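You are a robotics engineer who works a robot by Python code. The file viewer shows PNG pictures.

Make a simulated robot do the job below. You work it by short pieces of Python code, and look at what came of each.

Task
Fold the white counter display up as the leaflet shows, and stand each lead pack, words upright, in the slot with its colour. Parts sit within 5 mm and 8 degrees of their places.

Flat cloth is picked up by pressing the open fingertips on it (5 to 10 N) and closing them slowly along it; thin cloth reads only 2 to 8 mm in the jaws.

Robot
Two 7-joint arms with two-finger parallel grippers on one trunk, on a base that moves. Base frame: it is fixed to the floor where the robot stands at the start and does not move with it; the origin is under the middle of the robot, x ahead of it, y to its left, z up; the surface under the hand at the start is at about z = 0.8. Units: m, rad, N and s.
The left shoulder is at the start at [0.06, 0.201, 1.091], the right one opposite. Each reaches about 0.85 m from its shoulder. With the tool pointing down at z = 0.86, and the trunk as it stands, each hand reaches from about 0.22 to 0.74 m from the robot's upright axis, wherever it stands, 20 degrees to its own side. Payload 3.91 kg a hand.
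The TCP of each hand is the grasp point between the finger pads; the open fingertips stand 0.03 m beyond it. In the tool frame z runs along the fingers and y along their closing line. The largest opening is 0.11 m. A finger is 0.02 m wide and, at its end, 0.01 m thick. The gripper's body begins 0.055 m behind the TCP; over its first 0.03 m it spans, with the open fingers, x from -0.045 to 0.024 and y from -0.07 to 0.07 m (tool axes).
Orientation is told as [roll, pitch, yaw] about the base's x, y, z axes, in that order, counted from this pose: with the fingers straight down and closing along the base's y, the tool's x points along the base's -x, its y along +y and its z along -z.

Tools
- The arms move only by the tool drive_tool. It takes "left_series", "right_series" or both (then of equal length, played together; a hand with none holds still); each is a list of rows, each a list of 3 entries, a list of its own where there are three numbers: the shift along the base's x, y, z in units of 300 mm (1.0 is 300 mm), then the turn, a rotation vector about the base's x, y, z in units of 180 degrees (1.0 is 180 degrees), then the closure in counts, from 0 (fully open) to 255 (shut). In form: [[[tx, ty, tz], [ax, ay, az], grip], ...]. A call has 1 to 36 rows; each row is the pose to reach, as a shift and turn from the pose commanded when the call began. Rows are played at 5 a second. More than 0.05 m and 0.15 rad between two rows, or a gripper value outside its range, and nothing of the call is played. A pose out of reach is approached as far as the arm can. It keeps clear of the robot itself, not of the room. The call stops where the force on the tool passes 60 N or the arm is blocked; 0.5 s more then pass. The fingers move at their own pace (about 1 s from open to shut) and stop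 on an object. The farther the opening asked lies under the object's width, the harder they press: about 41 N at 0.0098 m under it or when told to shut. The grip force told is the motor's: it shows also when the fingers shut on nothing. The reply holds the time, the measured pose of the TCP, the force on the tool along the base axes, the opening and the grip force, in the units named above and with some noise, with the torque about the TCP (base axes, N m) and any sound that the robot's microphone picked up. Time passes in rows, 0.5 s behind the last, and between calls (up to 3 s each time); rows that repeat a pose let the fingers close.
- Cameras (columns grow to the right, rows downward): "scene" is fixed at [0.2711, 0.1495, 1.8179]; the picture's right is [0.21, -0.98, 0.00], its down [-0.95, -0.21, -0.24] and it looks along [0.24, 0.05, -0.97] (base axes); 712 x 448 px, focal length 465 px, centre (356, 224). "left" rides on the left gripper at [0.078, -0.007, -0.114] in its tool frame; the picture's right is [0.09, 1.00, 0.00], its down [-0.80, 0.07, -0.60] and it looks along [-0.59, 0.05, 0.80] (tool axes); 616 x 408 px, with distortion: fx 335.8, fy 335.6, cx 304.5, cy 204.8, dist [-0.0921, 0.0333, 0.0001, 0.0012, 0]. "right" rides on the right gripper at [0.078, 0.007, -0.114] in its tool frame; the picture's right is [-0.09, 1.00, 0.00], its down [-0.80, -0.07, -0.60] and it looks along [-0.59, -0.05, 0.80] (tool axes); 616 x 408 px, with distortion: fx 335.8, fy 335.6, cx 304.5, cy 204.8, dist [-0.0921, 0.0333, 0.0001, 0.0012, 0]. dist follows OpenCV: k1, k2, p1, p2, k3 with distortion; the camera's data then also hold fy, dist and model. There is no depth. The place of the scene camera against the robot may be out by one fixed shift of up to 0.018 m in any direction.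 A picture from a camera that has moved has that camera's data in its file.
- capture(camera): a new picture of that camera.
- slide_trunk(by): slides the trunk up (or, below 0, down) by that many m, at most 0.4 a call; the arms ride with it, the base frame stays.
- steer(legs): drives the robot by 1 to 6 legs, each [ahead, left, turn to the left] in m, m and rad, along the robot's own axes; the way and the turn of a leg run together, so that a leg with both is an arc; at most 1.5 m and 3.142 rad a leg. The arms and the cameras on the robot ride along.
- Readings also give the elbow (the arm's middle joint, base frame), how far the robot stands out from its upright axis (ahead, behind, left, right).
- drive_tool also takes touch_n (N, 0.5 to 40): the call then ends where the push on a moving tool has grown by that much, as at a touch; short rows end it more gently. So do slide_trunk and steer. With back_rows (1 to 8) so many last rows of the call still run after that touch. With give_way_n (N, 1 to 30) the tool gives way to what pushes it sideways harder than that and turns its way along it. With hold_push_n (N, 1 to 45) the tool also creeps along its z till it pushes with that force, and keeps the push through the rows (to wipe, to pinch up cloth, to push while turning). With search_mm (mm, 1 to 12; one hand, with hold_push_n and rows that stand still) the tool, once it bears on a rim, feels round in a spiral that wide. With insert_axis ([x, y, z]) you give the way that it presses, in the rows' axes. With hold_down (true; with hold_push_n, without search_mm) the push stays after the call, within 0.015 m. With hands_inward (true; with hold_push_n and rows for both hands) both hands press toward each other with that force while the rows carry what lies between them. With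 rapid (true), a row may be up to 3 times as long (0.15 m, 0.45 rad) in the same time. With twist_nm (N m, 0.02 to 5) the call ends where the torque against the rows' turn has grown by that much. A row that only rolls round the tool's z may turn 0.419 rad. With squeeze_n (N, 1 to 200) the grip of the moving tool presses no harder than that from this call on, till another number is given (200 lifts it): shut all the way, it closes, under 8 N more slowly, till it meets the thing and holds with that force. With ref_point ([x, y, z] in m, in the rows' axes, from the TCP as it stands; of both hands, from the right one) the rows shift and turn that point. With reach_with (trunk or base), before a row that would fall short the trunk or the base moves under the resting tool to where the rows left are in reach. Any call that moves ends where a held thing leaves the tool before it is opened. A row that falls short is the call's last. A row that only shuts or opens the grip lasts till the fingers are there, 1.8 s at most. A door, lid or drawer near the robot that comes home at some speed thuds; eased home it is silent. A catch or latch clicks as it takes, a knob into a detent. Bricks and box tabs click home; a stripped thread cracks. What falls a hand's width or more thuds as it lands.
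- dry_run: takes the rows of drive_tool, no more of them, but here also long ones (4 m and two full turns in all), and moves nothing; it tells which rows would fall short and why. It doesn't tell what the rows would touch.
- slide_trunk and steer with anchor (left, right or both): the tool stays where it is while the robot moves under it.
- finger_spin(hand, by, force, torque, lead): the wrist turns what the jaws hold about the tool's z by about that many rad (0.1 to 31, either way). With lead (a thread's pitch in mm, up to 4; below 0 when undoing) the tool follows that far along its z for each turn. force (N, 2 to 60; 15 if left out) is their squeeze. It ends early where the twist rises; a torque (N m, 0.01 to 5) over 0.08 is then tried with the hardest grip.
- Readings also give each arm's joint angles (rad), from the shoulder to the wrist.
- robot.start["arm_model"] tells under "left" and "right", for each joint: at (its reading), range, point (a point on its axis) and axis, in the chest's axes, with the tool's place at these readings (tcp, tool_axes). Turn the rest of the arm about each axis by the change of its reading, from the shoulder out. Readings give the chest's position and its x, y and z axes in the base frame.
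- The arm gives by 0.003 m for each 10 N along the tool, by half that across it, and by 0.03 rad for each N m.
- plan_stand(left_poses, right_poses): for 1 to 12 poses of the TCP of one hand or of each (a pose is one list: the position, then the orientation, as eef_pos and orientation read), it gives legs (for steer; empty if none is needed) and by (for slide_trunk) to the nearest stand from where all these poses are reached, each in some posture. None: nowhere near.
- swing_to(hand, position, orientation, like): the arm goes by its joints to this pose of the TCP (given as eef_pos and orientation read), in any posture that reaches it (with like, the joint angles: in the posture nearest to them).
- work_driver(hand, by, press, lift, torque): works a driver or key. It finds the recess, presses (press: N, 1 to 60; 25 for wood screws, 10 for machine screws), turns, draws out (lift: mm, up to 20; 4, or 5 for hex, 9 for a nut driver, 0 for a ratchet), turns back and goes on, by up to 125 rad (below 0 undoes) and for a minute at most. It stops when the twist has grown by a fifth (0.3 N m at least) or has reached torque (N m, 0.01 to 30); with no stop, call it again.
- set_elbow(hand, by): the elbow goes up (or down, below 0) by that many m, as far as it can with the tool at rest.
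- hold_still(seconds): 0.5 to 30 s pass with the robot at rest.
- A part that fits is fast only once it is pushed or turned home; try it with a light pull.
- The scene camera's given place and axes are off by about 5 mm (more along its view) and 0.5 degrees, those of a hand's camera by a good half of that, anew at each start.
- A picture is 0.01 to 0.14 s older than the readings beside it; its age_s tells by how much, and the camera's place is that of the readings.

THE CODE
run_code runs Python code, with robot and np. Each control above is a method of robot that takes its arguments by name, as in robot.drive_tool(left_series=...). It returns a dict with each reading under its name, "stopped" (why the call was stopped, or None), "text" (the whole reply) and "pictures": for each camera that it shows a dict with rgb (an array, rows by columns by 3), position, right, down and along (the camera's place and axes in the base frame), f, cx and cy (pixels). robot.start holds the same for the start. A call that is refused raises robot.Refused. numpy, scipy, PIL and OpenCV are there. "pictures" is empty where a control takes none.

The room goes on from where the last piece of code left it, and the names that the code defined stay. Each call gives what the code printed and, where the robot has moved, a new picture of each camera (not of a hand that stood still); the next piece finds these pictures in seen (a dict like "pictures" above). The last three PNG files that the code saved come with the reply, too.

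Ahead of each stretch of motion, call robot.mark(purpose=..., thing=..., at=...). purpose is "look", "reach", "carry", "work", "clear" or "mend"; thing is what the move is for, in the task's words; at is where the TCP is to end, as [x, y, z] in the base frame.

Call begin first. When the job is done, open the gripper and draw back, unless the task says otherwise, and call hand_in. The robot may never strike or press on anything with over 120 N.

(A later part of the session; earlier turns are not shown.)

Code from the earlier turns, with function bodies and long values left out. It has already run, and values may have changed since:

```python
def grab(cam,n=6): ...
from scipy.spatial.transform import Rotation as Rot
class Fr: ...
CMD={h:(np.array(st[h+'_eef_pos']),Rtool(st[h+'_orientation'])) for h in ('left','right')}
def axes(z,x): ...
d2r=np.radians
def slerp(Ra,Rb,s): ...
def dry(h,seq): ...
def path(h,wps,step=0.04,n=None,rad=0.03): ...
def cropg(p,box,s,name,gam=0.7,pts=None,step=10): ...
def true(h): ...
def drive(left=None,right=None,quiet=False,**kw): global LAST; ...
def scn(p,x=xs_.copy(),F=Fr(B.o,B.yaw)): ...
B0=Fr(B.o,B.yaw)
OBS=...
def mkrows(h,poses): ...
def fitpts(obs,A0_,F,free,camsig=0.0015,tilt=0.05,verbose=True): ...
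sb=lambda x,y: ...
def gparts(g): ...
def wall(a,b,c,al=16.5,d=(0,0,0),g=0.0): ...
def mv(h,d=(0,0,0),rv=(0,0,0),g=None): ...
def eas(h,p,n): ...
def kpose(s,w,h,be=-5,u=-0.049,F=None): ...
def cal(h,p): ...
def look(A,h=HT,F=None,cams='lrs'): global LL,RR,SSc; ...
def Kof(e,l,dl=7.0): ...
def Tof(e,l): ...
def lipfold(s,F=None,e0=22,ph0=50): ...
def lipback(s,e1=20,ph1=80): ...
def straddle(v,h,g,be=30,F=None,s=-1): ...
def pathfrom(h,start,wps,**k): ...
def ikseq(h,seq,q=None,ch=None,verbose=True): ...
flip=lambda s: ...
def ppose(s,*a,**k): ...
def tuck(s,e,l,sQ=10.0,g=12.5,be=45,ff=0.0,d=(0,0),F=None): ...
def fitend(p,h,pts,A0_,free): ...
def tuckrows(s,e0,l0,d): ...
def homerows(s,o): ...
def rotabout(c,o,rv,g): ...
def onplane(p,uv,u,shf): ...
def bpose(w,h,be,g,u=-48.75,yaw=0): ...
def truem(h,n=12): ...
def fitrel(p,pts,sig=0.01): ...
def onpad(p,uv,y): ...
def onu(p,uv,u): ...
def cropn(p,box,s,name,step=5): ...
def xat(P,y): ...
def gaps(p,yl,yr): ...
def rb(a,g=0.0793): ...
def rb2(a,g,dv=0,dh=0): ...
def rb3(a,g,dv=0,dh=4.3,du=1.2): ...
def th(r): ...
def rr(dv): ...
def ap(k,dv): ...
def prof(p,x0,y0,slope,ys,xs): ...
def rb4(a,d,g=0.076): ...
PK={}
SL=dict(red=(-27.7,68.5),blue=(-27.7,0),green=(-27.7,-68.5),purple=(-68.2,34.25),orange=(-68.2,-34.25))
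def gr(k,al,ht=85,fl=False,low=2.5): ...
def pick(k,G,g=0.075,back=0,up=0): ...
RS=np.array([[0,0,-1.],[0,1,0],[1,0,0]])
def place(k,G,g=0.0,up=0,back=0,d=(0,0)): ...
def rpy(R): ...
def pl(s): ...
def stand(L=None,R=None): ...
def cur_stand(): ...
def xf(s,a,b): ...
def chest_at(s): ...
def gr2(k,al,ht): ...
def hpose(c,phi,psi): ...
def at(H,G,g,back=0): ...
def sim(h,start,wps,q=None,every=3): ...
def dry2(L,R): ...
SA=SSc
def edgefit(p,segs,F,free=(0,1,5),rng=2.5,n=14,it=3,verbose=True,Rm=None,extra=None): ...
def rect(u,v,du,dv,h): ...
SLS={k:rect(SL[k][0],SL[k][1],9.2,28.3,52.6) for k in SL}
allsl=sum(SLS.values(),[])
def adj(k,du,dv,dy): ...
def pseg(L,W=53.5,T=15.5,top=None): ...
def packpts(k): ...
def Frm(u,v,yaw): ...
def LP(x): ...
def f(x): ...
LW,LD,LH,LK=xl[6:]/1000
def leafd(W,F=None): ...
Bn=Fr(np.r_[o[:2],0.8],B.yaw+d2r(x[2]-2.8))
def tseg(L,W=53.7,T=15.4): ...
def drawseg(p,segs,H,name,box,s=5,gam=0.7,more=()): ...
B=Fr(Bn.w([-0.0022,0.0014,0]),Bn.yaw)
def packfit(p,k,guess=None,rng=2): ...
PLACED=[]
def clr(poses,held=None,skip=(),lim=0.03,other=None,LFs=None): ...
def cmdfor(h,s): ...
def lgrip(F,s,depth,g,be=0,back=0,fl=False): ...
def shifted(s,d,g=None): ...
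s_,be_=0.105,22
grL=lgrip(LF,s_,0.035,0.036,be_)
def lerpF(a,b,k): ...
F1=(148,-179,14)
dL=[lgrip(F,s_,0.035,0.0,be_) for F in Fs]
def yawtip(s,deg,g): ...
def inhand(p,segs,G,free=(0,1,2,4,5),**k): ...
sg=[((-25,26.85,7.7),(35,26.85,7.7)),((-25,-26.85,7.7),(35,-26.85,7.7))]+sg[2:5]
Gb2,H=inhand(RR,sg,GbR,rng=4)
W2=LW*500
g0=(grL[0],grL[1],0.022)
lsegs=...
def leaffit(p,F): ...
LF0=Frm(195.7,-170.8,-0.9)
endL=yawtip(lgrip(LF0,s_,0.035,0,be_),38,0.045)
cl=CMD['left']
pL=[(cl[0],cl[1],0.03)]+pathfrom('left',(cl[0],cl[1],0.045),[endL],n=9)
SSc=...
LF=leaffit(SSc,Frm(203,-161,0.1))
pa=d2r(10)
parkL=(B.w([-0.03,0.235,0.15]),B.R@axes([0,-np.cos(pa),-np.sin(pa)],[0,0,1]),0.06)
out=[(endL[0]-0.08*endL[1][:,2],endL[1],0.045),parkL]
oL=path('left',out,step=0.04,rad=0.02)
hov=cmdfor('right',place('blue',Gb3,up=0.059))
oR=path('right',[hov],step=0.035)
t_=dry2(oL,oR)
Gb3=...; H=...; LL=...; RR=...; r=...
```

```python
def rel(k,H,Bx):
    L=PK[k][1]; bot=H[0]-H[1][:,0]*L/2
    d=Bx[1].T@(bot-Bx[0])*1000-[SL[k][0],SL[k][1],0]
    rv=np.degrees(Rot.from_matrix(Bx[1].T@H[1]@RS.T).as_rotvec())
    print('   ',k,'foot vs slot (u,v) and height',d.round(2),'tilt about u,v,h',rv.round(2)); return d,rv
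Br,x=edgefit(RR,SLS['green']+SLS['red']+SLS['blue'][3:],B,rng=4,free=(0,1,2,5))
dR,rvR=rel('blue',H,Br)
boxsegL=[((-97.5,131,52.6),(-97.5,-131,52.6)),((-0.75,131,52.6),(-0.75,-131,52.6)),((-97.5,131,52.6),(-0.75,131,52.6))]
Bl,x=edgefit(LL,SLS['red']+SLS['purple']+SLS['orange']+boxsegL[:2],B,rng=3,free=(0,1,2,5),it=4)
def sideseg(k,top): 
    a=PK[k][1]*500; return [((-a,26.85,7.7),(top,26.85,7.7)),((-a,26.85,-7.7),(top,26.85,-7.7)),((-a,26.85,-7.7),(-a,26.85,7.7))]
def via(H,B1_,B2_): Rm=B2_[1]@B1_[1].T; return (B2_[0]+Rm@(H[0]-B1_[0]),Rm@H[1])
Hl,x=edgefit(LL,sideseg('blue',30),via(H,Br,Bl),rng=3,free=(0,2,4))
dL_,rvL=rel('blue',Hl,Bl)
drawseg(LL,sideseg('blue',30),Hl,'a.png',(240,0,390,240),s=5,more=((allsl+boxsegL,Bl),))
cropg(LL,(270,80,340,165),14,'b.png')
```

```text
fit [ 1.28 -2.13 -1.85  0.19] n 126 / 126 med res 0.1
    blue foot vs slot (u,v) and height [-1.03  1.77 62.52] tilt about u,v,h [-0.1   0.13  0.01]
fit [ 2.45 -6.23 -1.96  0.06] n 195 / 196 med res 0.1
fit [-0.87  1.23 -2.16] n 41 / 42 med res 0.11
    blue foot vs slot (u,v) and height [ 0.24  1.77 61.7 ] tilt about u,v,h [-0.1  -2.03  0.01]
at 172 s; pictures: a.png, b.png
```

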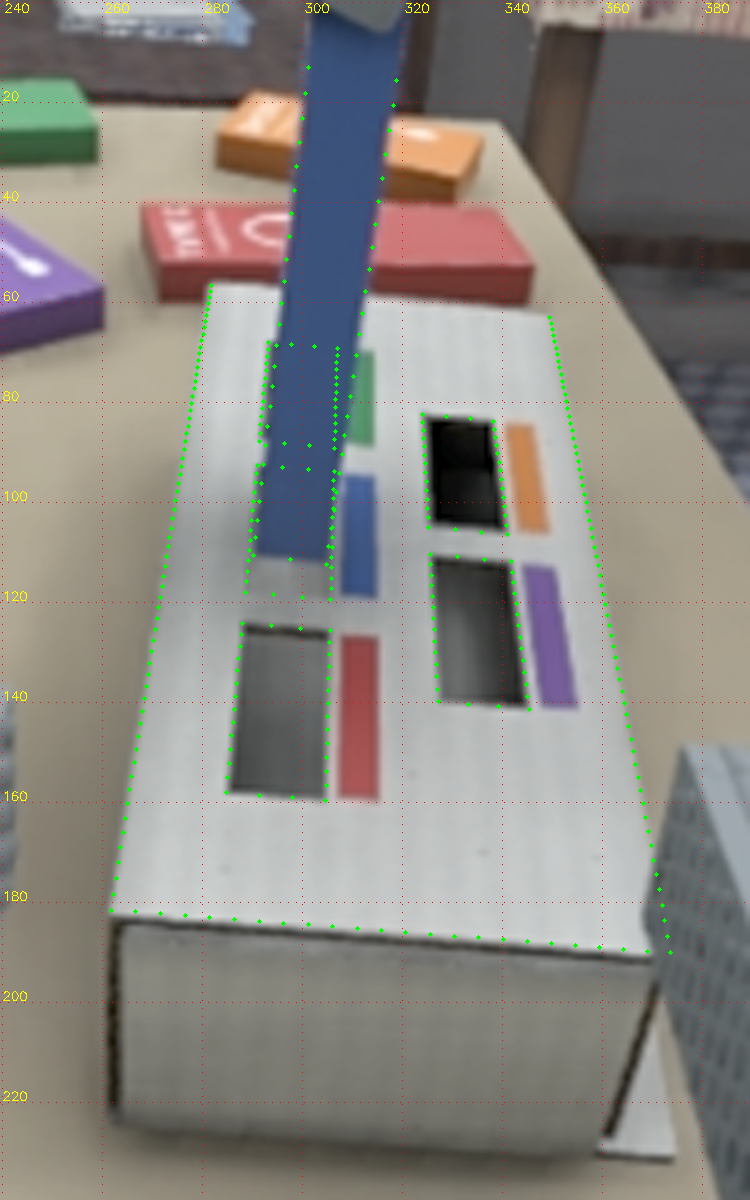

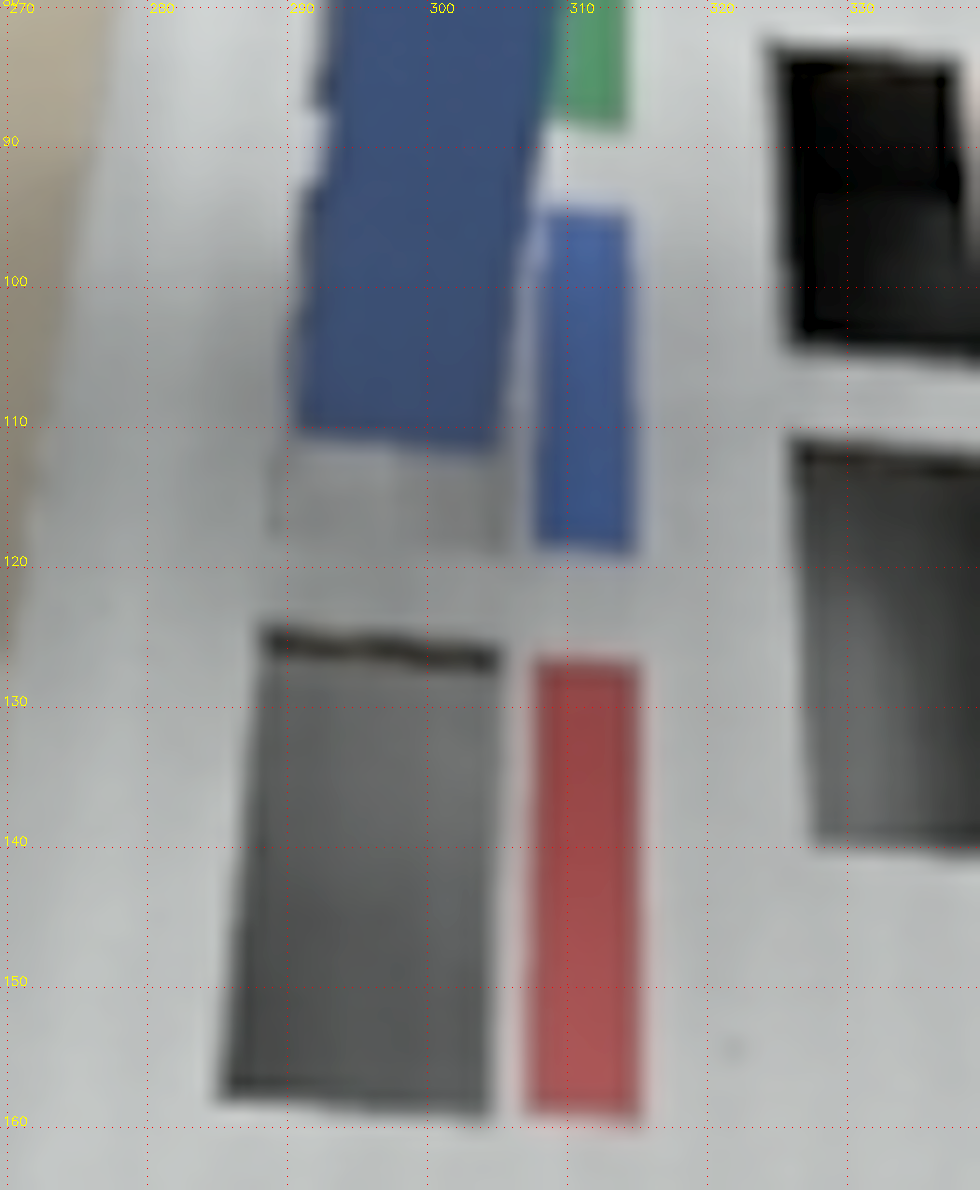

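```python
def insert(k,H,d,rv,over=1.0):
    foot=H[0]-H[1][:,0]*PK[k][1]/2+CMD['right'][0]-true('right')[0]
    c=rotabout(CMD['right'],foot,-np.array(rv,float),0.0); base=c[0]-B.R@np.array([d[0],d[1],0])/1000
    at_=lambda h:(base+np.array([0,0,(h-d[2])/1000]),c[1],0.0)
    h0=min(d[2]-1,58.5)
    rows=[at_(h) for h in [h0,55.5]+list(np.linspace(51,6,10))+[3.3,2.5-over]]
    return drive(right=rows,touch_n=5)
B=Fr(np.r_[Br[0][:2],0.8],B.yaw+d2r(0.15))
r=insert('blue',H,(0.0,1.8,62.1),(-0.1,-1.7,0))
LL=cal('left',grab('left',8)); cropg(LL,(240,0,390,240),5,'a.png',step=20)
```

```text
t 175.5 stopped: stopped in row 14 (right hand): the force on the tool changed by as much as was asked; the commanded pose now lies on the row's line, as far along as the tool got {}
  left tcpB [-30.6 240.8 149.8] err [0. 0. 0.] rot [0. 0. 0.] F [ 0.   0.1 -0.6] T [ 0.012  0.019 -0.02 ] open 0.0606 g 0.1 q [ 0.48  1.27  0.2   0.7  -2.59 -1.96 -2.19]
  right tcpB [-32.7  -0.1 139.2] err [0. 0. 0.] rot [0. 0. 0.] F [0.2 0.1 0. ] T [-0.041 -0.005  0.02 ] open 0.0528 g 20.2 q [-0.87  0.88 -0.35  1.74 -0.5   0.63  1.38]
at 176 s; pictures: scene, right, a.png
```

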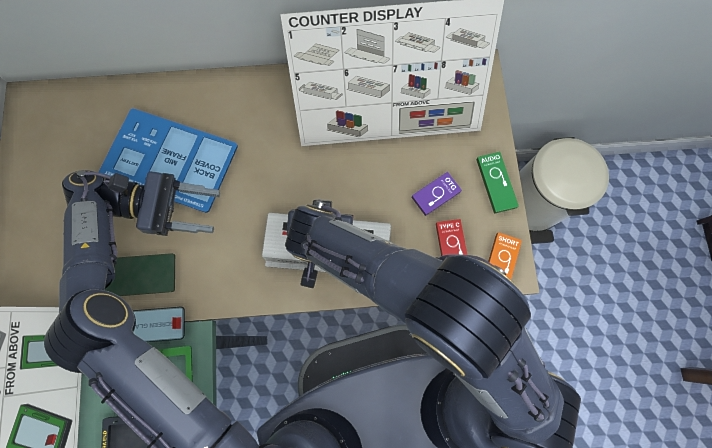

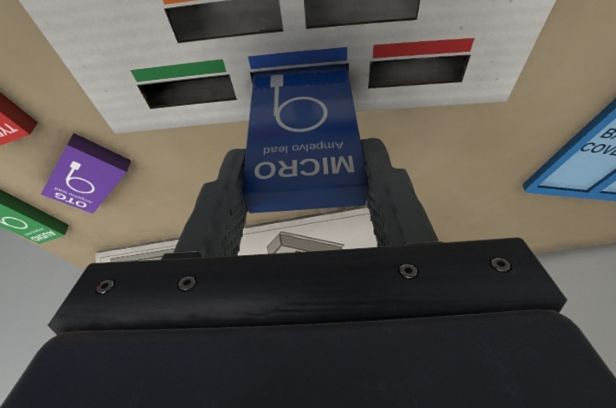

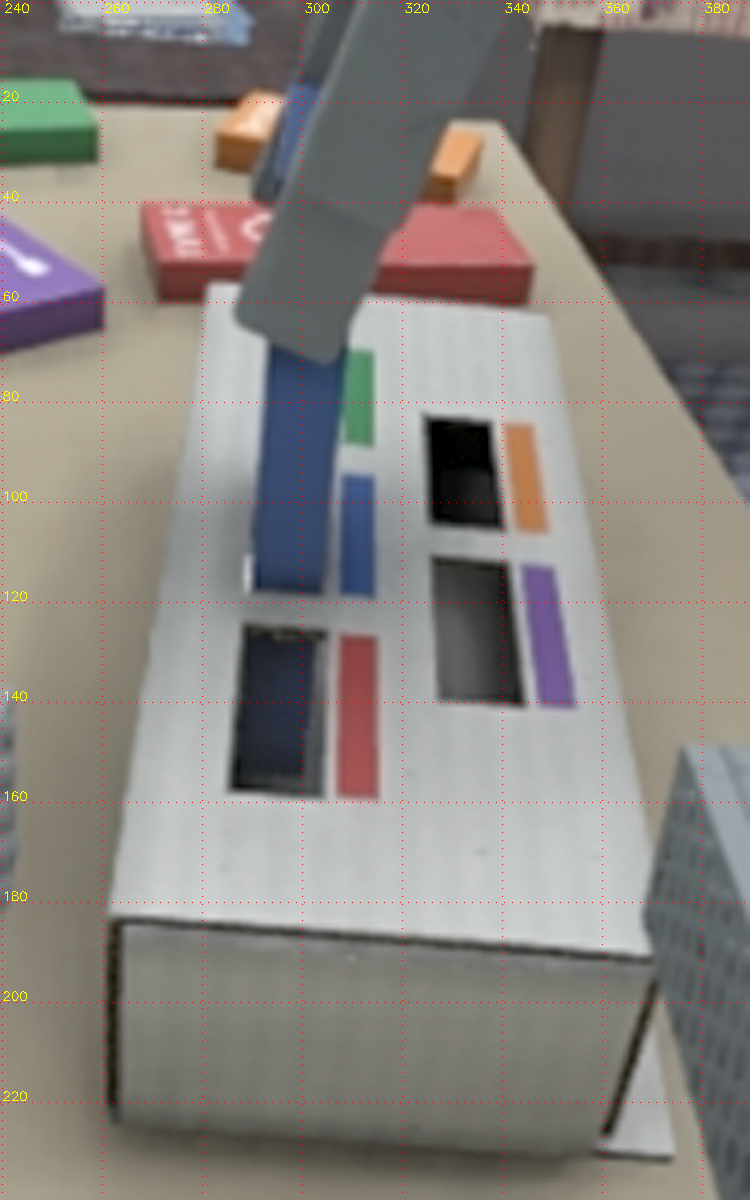

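```python
PLACED.append('blue')
Gg=gr('green',38,ht=70)
cr=CMD['right']; o1=(cr[0],cr[1],0.072); up1=(cr[0]-0.048*cr[1][:,2],cr[1],0.072)
hv=pick('green',Gg,g=0.072,up=0.035,back=0.02)
rows=[o1]+pathfrom('right',o1,[up1,hv],step=0.045,rad=0.02)
clr(pathfrom('right',o1,[up1,hv],step=0.008,rad=0.02))
fut=[pick('green',Gg),pick('green',Gg,up=0.04),place('green',Gg,up=0.06),place('green',Gg)]
t_=dry('right',rows+fut)['text']; print(len(rows),t_)
```

```text
clr(61): {'fing/blue': (-0.4, 15)}
14 every row is in reach
at 176 s; pictures: scene
```

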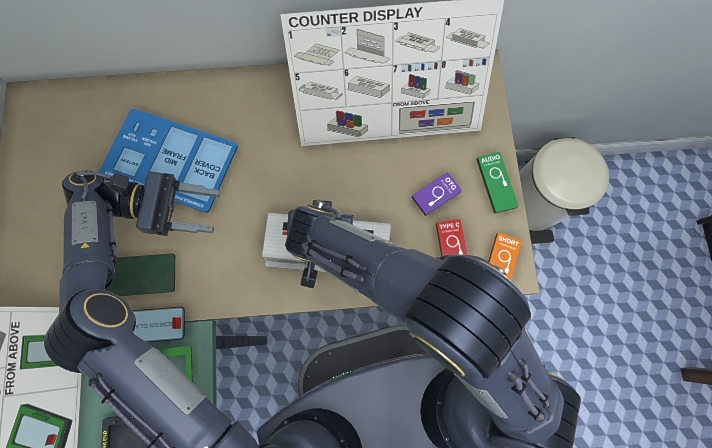

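```python
up1=(cr[0]-0.052*cr[1][:,2],cr[1],0.072)
m1=(B.w([-0.012,-0.095,0.192]),slerp(cr[1],hv[1],0.25),0.072)
wp=[up1,m1,hv]
rows=[o1]+pathfrom('right',o1,wp,step=0.042,rad=0.02)
def densify(rows,start,n=4):
    out=[]; a=start
    for b in rows:
        out+=[(a[0]+k*(b[0]-a[0]),slerp(a[1],b[1],k),b[2]) for k in np.arange(1,n+1)/n]; a=b
    return out
D_=densify(rows,o1); clr(D_); clr(D_[12:])
t_=dry('right',rows+fut)['text']; print(len(rows),t_)
```

```text
clr(60): {'fing/blue': (8.1, 9)}
clr(48): {'fing/blue': (18.0, 0)}
15 every row is in reach
at 176 s; pictures: scene
```

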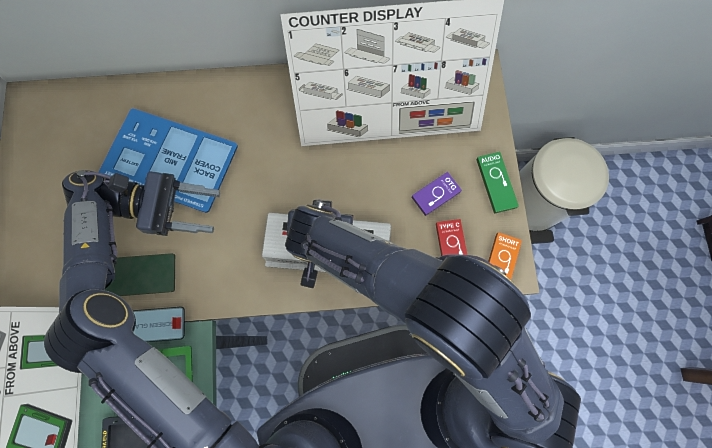

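```python
robot.mark(purpose='reach',thing='green lead pack',at=list(map(float,pick('green',Gg)[0])))
r=drive(right=rows)
RR=cal('right',grab('right',6))
def lookpack(k):
    global RR
    RR=cal('right',grab('right',6)); L=PK[k][1]*500
    S=rect(0,0,L,26.85,7.7)
    H,x=edgefit(RR,S,PK[k][0],rng=6,free=(0,1,2,5),it=4)
    drawseg(RR,S,H,'a.png',(180,0,440,260),s=4); return H,x
H,x=lookpack('green')
```

```text
t 180.2 stopped: None {}
  left tcpB [-30.1 240.1 150. ] err [ 0.5 -0.7  0.2] rot [ 0.001  0.    -0.   ] F [-0.4 -0.3  0.4] T [ 0.012  0.019 -0.02 ] open 0.0606 g 0.0 q [ 0.48  1.27  0.2   0.7  -2.59 -1.96 -2.19]
  right tcpB [ 158.6 -356.    84.2] err [ 0.  -0.8  1.1] rot [-0.003 -0.004 -0.004] F [0.  0.4 0.3] T [0.013 0.029 0.   ] open 0.0717 g 0.0 q [ 0.25  1.19 -0.22  0.73 -0.28  1.77 -0.19]
fit [-3.76 -1.19 -3.43  0.73] n 56 / 56 med res 0.15
at 180 s; pictures: scene, right, a.png
```

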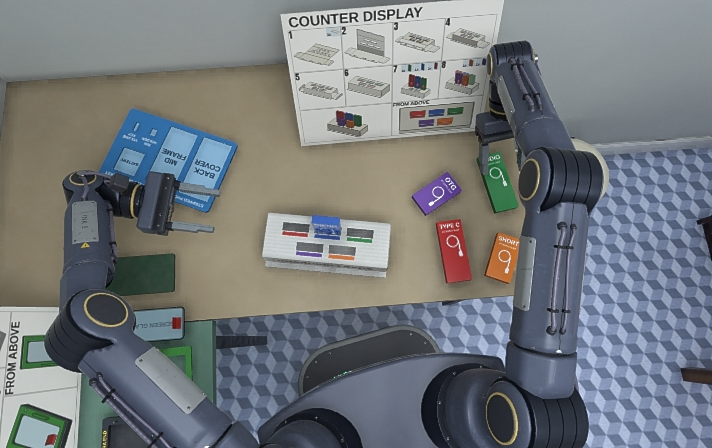

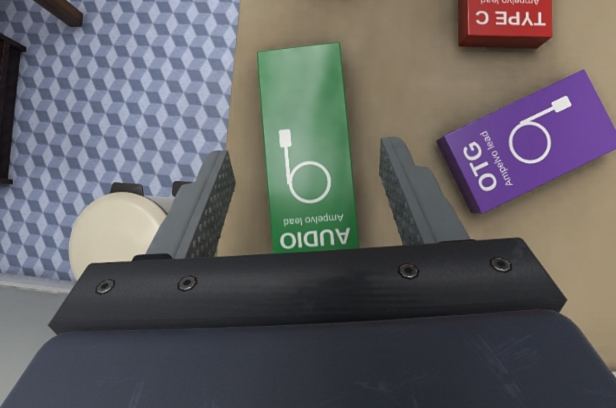

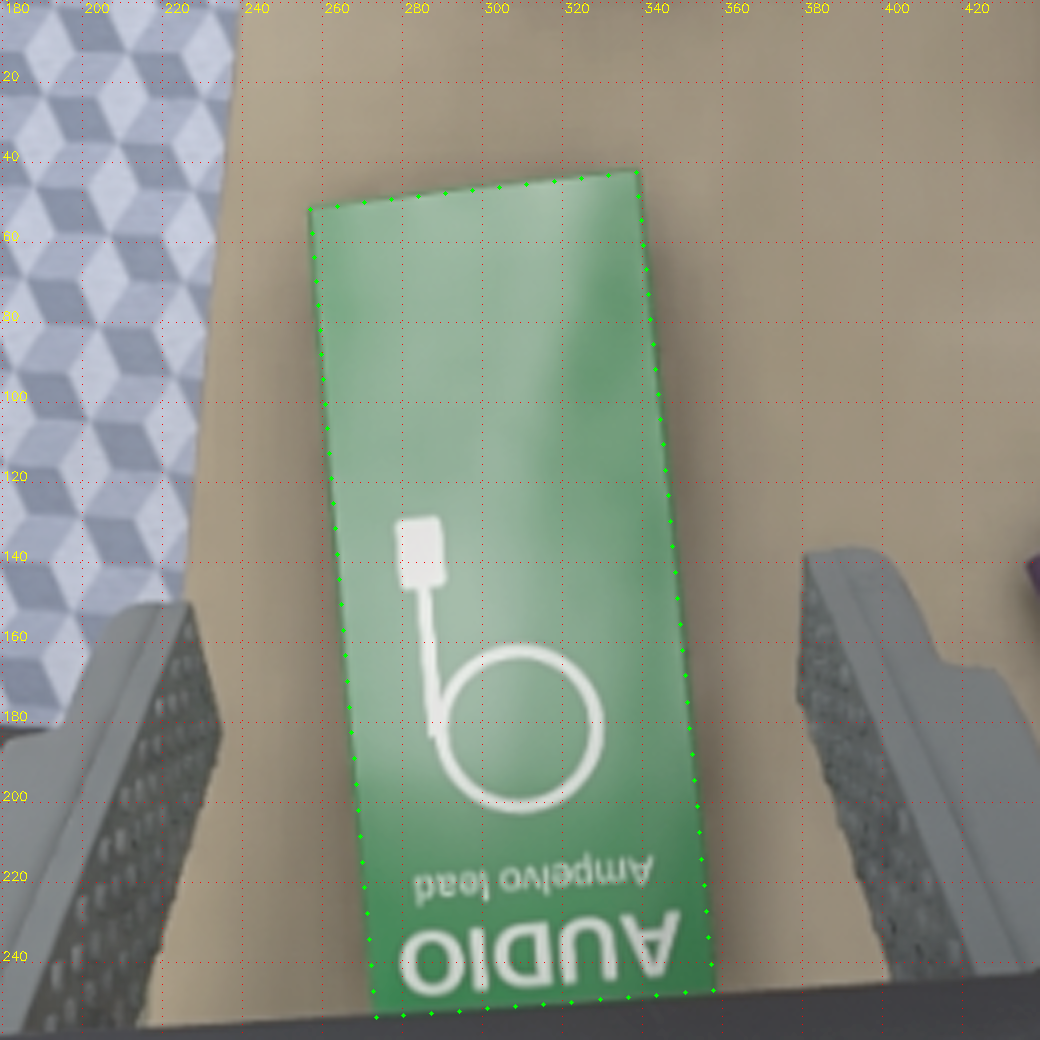

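```python
def lookpack(k,new=True):
    global RR
    if new: RR=cal('right',grab('right',6))
    L=PK[k][1]*500; S=[((-L,26.85,7.7),(L-15,26.85,7.7)),((-L,-26.85,7.7),(L-15,-26.85,7.7)),((-L,-26.85,7.7),(-L,26.85,7.7))]
    H,x=edgefit(RR,S,PK[k][0],rng=7,free=(0,1,2,5),it=4)
    drawseg(RR,S,H,'a.png',(180,0,440,260),s=3); return H,x
H,x=lookpack('green',False)
adj('green',x[0],x[1],x[3])
def plan_pc(k,G,dz,side,mids,g=0.07,step=0.042):
    pk=cmdfor('right',pick(k,G,g=g,up=dz/1000)); off=pk[0]-pick(k,G)[0]
    r1=path('right',[pk],step=0.022)+[(pk[0],pk[1],0.0)]
    hov=place(k,G,up=0.060,d=side); li=(pk[0]+np.array([0,0,0.03]),pk[1],0.0)
    wp=[li]+[(B.w(np.array(m[:3])/1000),slerp(pk[1],hov[1],m[3]),0.0) for m in mids]+[hov]
    r2=pathfrom('right',r1[-1],wp,step=step,rad=0.025)
    clr(densify(r1[:-1],(*CMD['right'],g)),skip=(k,)); D_=densify(r2,r1[-1]); clr(D_[10:],held=(k,G),lim=0.04)
    t_=dry('right',r1+r2+[place(k,G)])['text']; print(len(r1),len(r2),t_,(B.l(pk[0])*1000).round(0),(B.l(hov[0])*1000).round(0))
    return r1,r2
r1,r2=plan_pc('green',Gg,x[2]*0.5,(0,-3),[(-30,-150,152,0.85)])
```

```text
fit [-4.21 -1.25 -4.24  0.77] n 42 / 42 med res 0.1
clr(16): {'fing/table': (-1.2, 15), 'wrist/leaflet': (27.4, 15)}
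clr(50): {'fing/table': (37.4, 0), 'fing/purple': (27.2, 2), 'PACK/table': (22.7, 8), 'PACK/purple': (28.2, 3), 'PACK/orange': (33.2, 6), 'PACK/red': (7.3, 9), 'PACK/box': (1.9, 35), 'fing/blue': (8.2, 49), 'PACK/blue': (17.9, 49)}
5 15 every row is in reach [ 143. -361.   29.] [-52. -72. 148.]
at 180 s; pictures: scene, a.png
```

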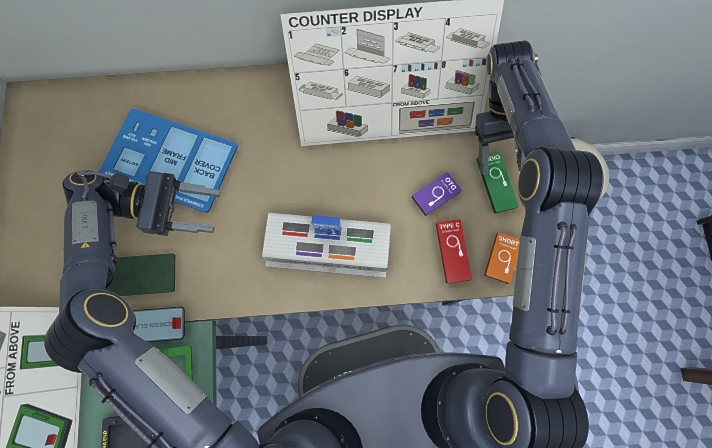

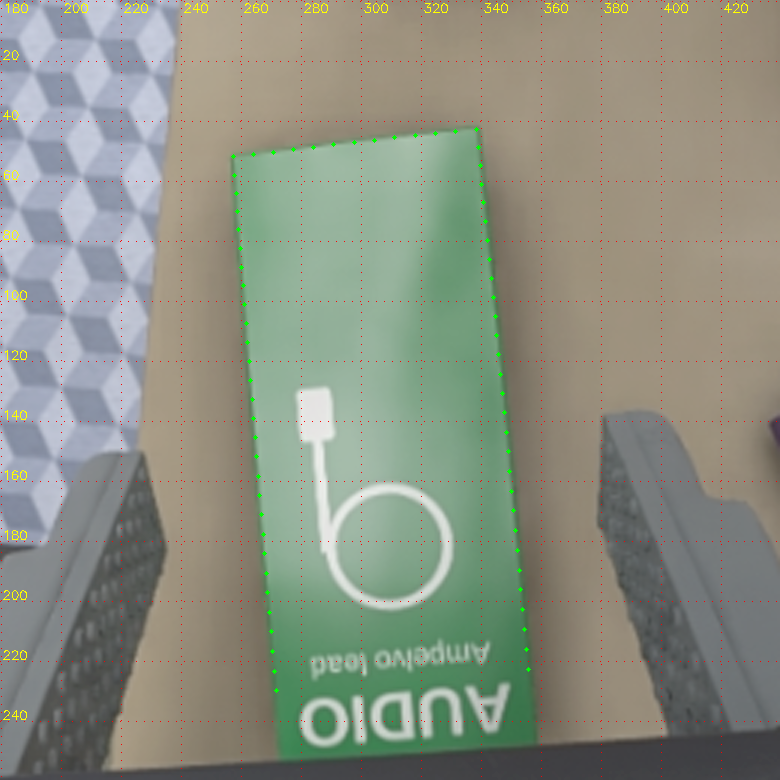

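```python
r1,r2=plan_pc('green',Gg,0,(0,-3),[(85,-290,140,0.35),(-35,-140,172,0.88)])
```

```text
clr(16): {'fing/table': (0.9, 15), 'wrist/leaflet': (28.4, 15)}
clr(50): {'PACK/table': (37.8, 0), 'PACK/box': (9.9, 49), 'fing/blue': (8.2, 49), 'PACK/blue': (17.9, 49)}
5 15 every row is in reach [ 143. -361.   31.] [-52. -72. 148.]
at 180 s; pictures: scene
```

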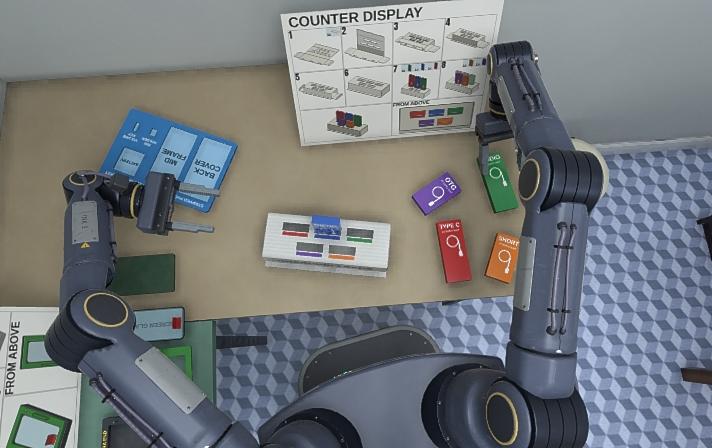

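```python
def do_pc(k,G,r1,r2):
    global RR,LL
    robot.mark(purpose='reach',thing=k+' lead pack',at=list(map(float,r1[-1][0])))
    r=drive(right=r1,squeeze_n=20)
    if 0.049<r['right_opening']<0.056 and not r['stopped']:
        robot.mark(purpose='carry',thing=k+' lead pack',at=list(map(float,place(k,G)[0])))
        r=drive(right=r2)
    RR=cal('right',grab('right',8)); LL=cal('left',grab('left',8))
do_pc('green',Gg,r1,r2)
def Hof(G): t,R=true('right'); Rp=R@G[1].T; return (t-Rp@G[0],Rp)
def fseg(k,top=None):
    a=PK[k][1]*500; top=-a+50 if top is None else top
    return [((-a,26.85,7.7),(top,26.85,7.7)),((-a,-26.85,7.7),(top,-26.85,7.7)),((-a,-26.85,7.7),(-a,26.85,7.7))]
drawseg(RR,fseg('green'),Hof(Gg),'a.png',(150,0,500,150),s=4,more=((allsl,B),))
drawseg(LL,sideseg('green',60),via(Hof(Gg),(B.o,B.R),Bl),'b.png',(240,0,390,170),s=5,more=((allsl+boxsegL,Bl),))
```

```text
t 182.8 stopped: None {}
  left tcpB [-30.3 240.2 150.1] err [ 0.3 -0.7  0.3] rot [ 0.001  0.    -0.   ] F [0.4 0.6 0.6] T [-0.012 -0.019  0.01 ] open 0.0606 g 0.0 q [ 0.48  1.27  0.2   0.7  -2.59 -1.96 -2.19]
  right tcpB [ 144.1 -360.6   30.5] err [ 0.9  0.1 -0.7] rot [-0.002 -0.005  0.002] F [-0.4  0.3  2.6] T [ 0.015 -0.042 -0.03 ] open 0.0522 g 19.4 q [ 0.27  1.24 -0.22  0.8  -0.29  1.64 -0.19]
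t 186.8 stopped: None {}
  left tcpB [-30.7 240.8 149.9] err [-0.1  0.   0.1] rot [ 0. -0.  0.] F [-0.4 -0.4 -0.2] T [ 0.01  -0.001  0.   ] open 0.0606 g 0.1 q [ 0.48  1.28  0.2   0.7  -2.59 -1.96 -2.19]
  right tcpB [-52.5 -71.1 148. ] err [-0.3  0.4 -0.5] rot [-0.003  0.001 -0.001] F [ 0.7  0.3 -0.7] T [-0.01   0.001 -0.01 ] open 0.0522 g 19.6 q [-1.63  1.32 -1.02  2.19 -1.03  0.1   2.37]
at 187 s; pictures: scene, right, a.png, b.png
```

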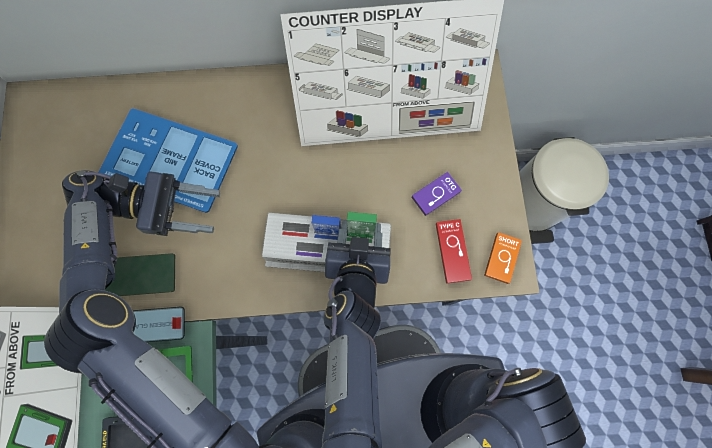

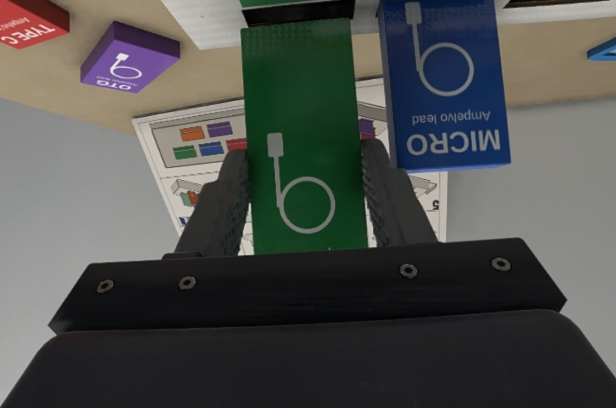

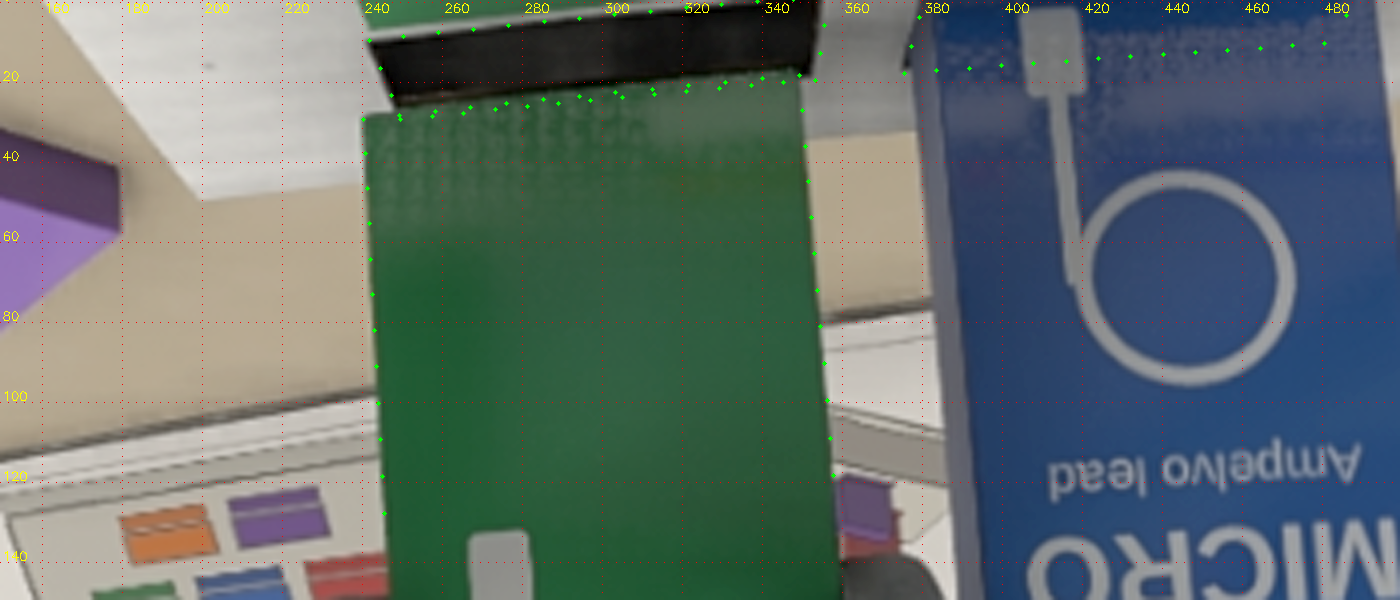

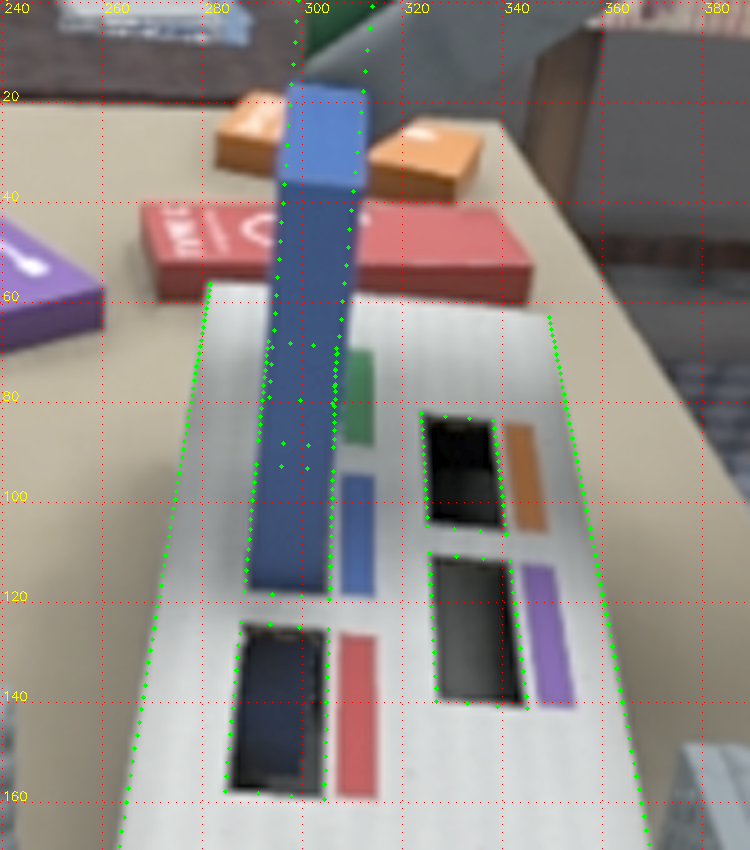

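```python
SSc=scn(grab('scene',12))
def topseg(k): 
    a=PK[k][1]*500; c=[(a,-26.85,-7.7),(a,26.85,-7.7),(a,26.85,7.7),(a,-26.85,7.7)]; return [(c[i],c[(i+1)%4]) for i in range(4)]
Bsc,x=edgefit(SSc,SLS['red']+SLS['purple'],Bn,rng=1.8)
def Hslot(k,Bx): return (Bx[0]+Bx[1]@np.array([SL[k][0]/1000,SL[k][1]/1000,0.0025+PK[k][1]/2]),Bx[1]@RS)
BB=(B.o,B.R); H0=Hof(Gg); print('nominal'); rel('green',H0,BB)
ts=lambda k:[topseg(k)[i] for i in (0,1,3)]
Hb,x=edgefit(SSc,ts('blue'),Hslot('blue',(Bn.o,Bn.R)),rng=1.5,free=(1,2)); rel('blue',Hb,(Bn.o,Bn.R))
Hs,x=edgefit(SSc,ts('green'),via(H0,BB,(Bn.o,Bn.R)),rng=1.8,free=(1,2)); rel('green',Hs,(Bn.o,Bn.R))
drawseg(SSc,topseg('green'),Hs,'a.png',(295,200,395,260),s=12,gam=1,more=((topseg('blue'),Hb),))
print('right cam')
Gg2,Hr=inhand(RR,fseg('green'),Gg,free=(0,1,2),rng=3)
dk=[((-0.75,-131,52.6),(-40,-131,52.6)),((-0.75,-131,52.6),(-0.75,-105,52.6))]
Br,x=edgefit(RR,[SLS['green'][i] for i in (0,2,3)]+[((-18.5,-96,52.6),(-18.5,-85,52.6))],B,rng=3,free=(0,1,2)); rel('green',Hr,Br)
Hb,x=edgefit(RR,[((-5,26.85,7.7),(60,26.85,7.7)),((-5,-26.85,7.7),(45,-26.85,7.7)),((66.5,-20,7.7),(66.5,26.85,7.7))],Hslot('blue',BB),rng=3,free=(0,1,2)); rel('blue',Hb,Br)
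print('left cam')
Hb,x=edgefit(LL,[((-10,26.85,7.7),(66,26.85,7.7)),((-10,26.85,-7.7),(66,26.85,-7.7)),((66.5,26.85,-7.7),(66.5,26.85,7.7))],Hslot('blue',Bl),rng=3,free=(0,2,4)); rel('blue',Hb,Bl)
cropg(LL,(280,0,330,45),18,'b.png',step=5)
```

```text
fit [ 0.25 -0.26  0.07] n 112 / 112 med res 0.2
nominal
    green foot vs slot (u,v) and height [-0.3  -2.86 62.02] tilt about u,v,h [-0.16  0.03 -0.04]
fit [-0.28 -0.61] n 42 / 42 med res 0.2
    blue foot vs slot (u,v) and height [ 0.61 -0.28  2.5 ] tilt about u,v,h [0. 0. 0.]
fit [-0.58  2.4 ] n 42 / 42 med res 0.25
    green foot vs slot (u,v) and height [-2.7  -3.44 62.02] tilt about u,v,h [-0.16  0.03 -0.04]
right cam
fit [-0.37 -0.07  0.76] n 42 / 42 med res 0.1
fit [ 0.33 -0.55 -0.34] n 34 / 56 med res 0.09
    green foot vs slot (u,v) and height [-1.38 -2.38 62.  ] tilt about u,v,h [-0.16  0.03 -0.04]
fit [22.68 -1.25  0.85] n 27 / 42 med res 0.12
    blue foot vs slot (u,v) and height [-1.18 -0.7  25.53] tilt about u,v,h [0. 0. 0.]
left cam
fit [ 0.03 -0.68 -0.36] n 28 / 42 med res 0.2
    blue foot vs slot (u,v) and height [ 1.09 -0.    2.53] tilt about u,v,h [-0.   -0.36 -0.  ]
at 187 s; pictures: a.png, b.png
```

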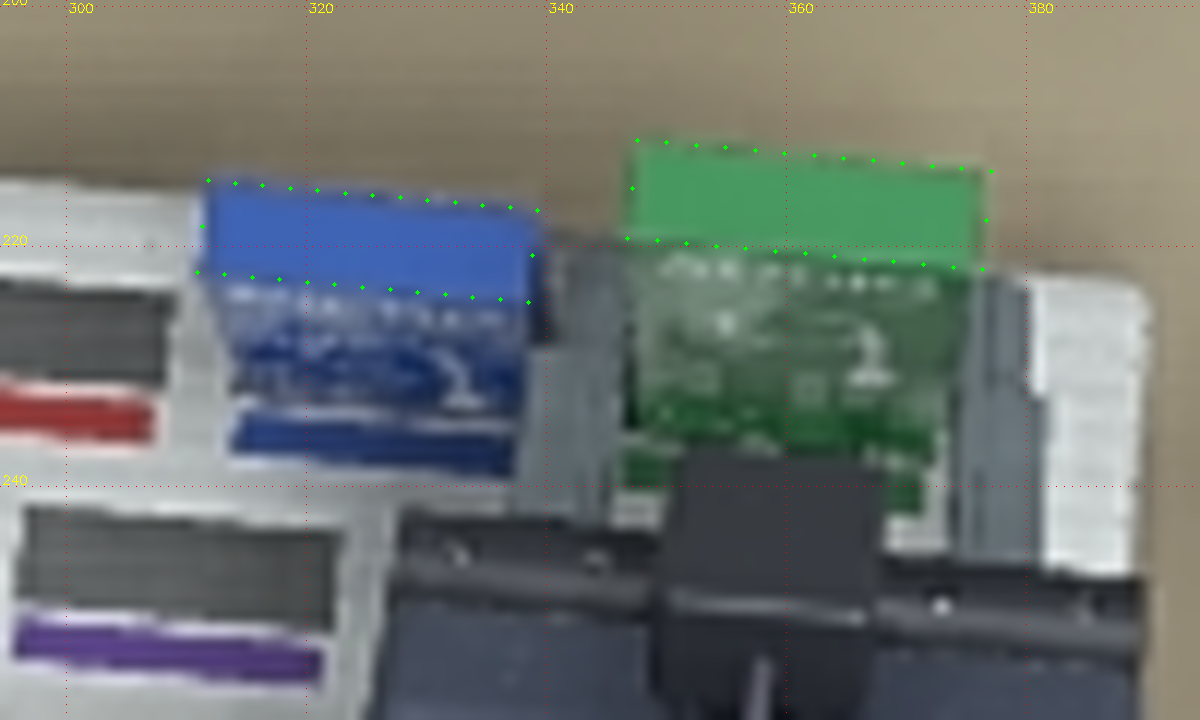

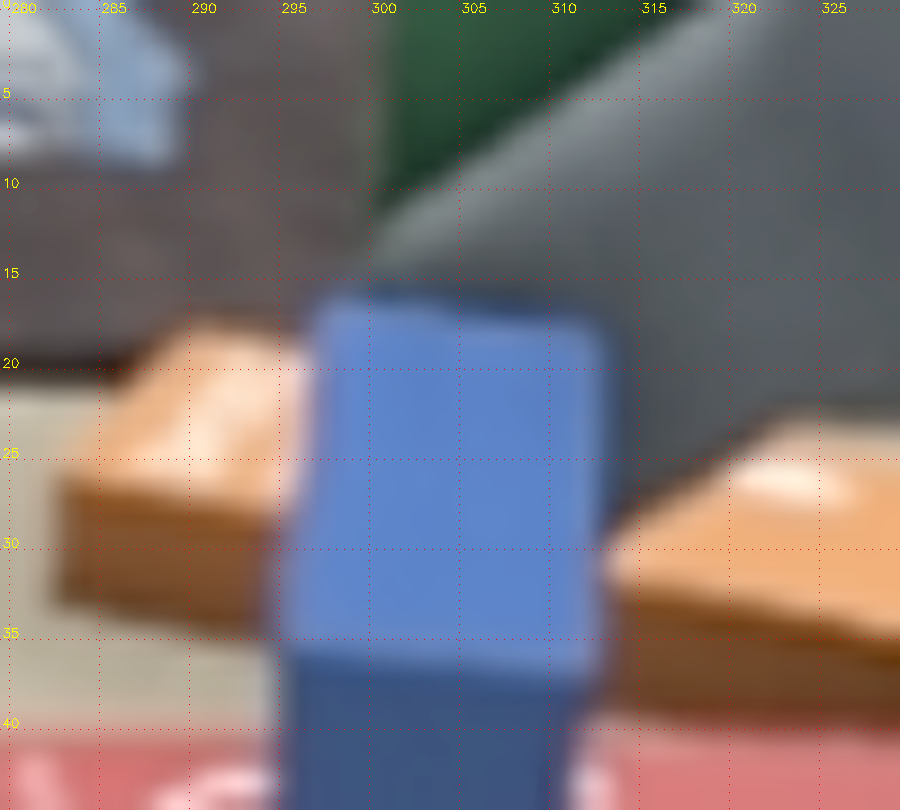

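```python
print(dry('right',[mv('right',(1,2,-30)),mv('right',(1,2,-61))])['text'])
r=insert('green',Hr,(-1.4,-2.3,62.0),(-0.1,-0.5,0),over=1.5)
RR=cal('right',grab('right',8)); cropg(RR,(190,0,450,180),5,'a.png',step=20)
```

```text
every row is in reach
t 192.8 stopped: stopped in row 14 (right hand): the force on the tool changed by as much as was asked; the commanded pose now lies on the row's line, as far along as the tool got {}
  left tcpB [-30.5 240.8 149.8] err [0. 0. 0.] rot [0. 0. 0.] F [ 0.6 -0.6  0.7] T [-0.021 -0.008 -0.03 ] open 0.0606 g 0.0 q [ 0.48  1.27  0.2   0.7  -2.59 -1.96 -2.19]
  right tcpB [-48.4 -67.7  87.7] err [0. 0. 0.] rot [0. 0. 0.] F [ 0.4  0.1 -0.8] T [ 0.044  0.035 -0.01 ] open 0.0522 g 19.5 q [-0.23  1.17  0.5   2.15 -2.06  1.53  2.65]
at 193 s; pictures: scene, right, a.png
```

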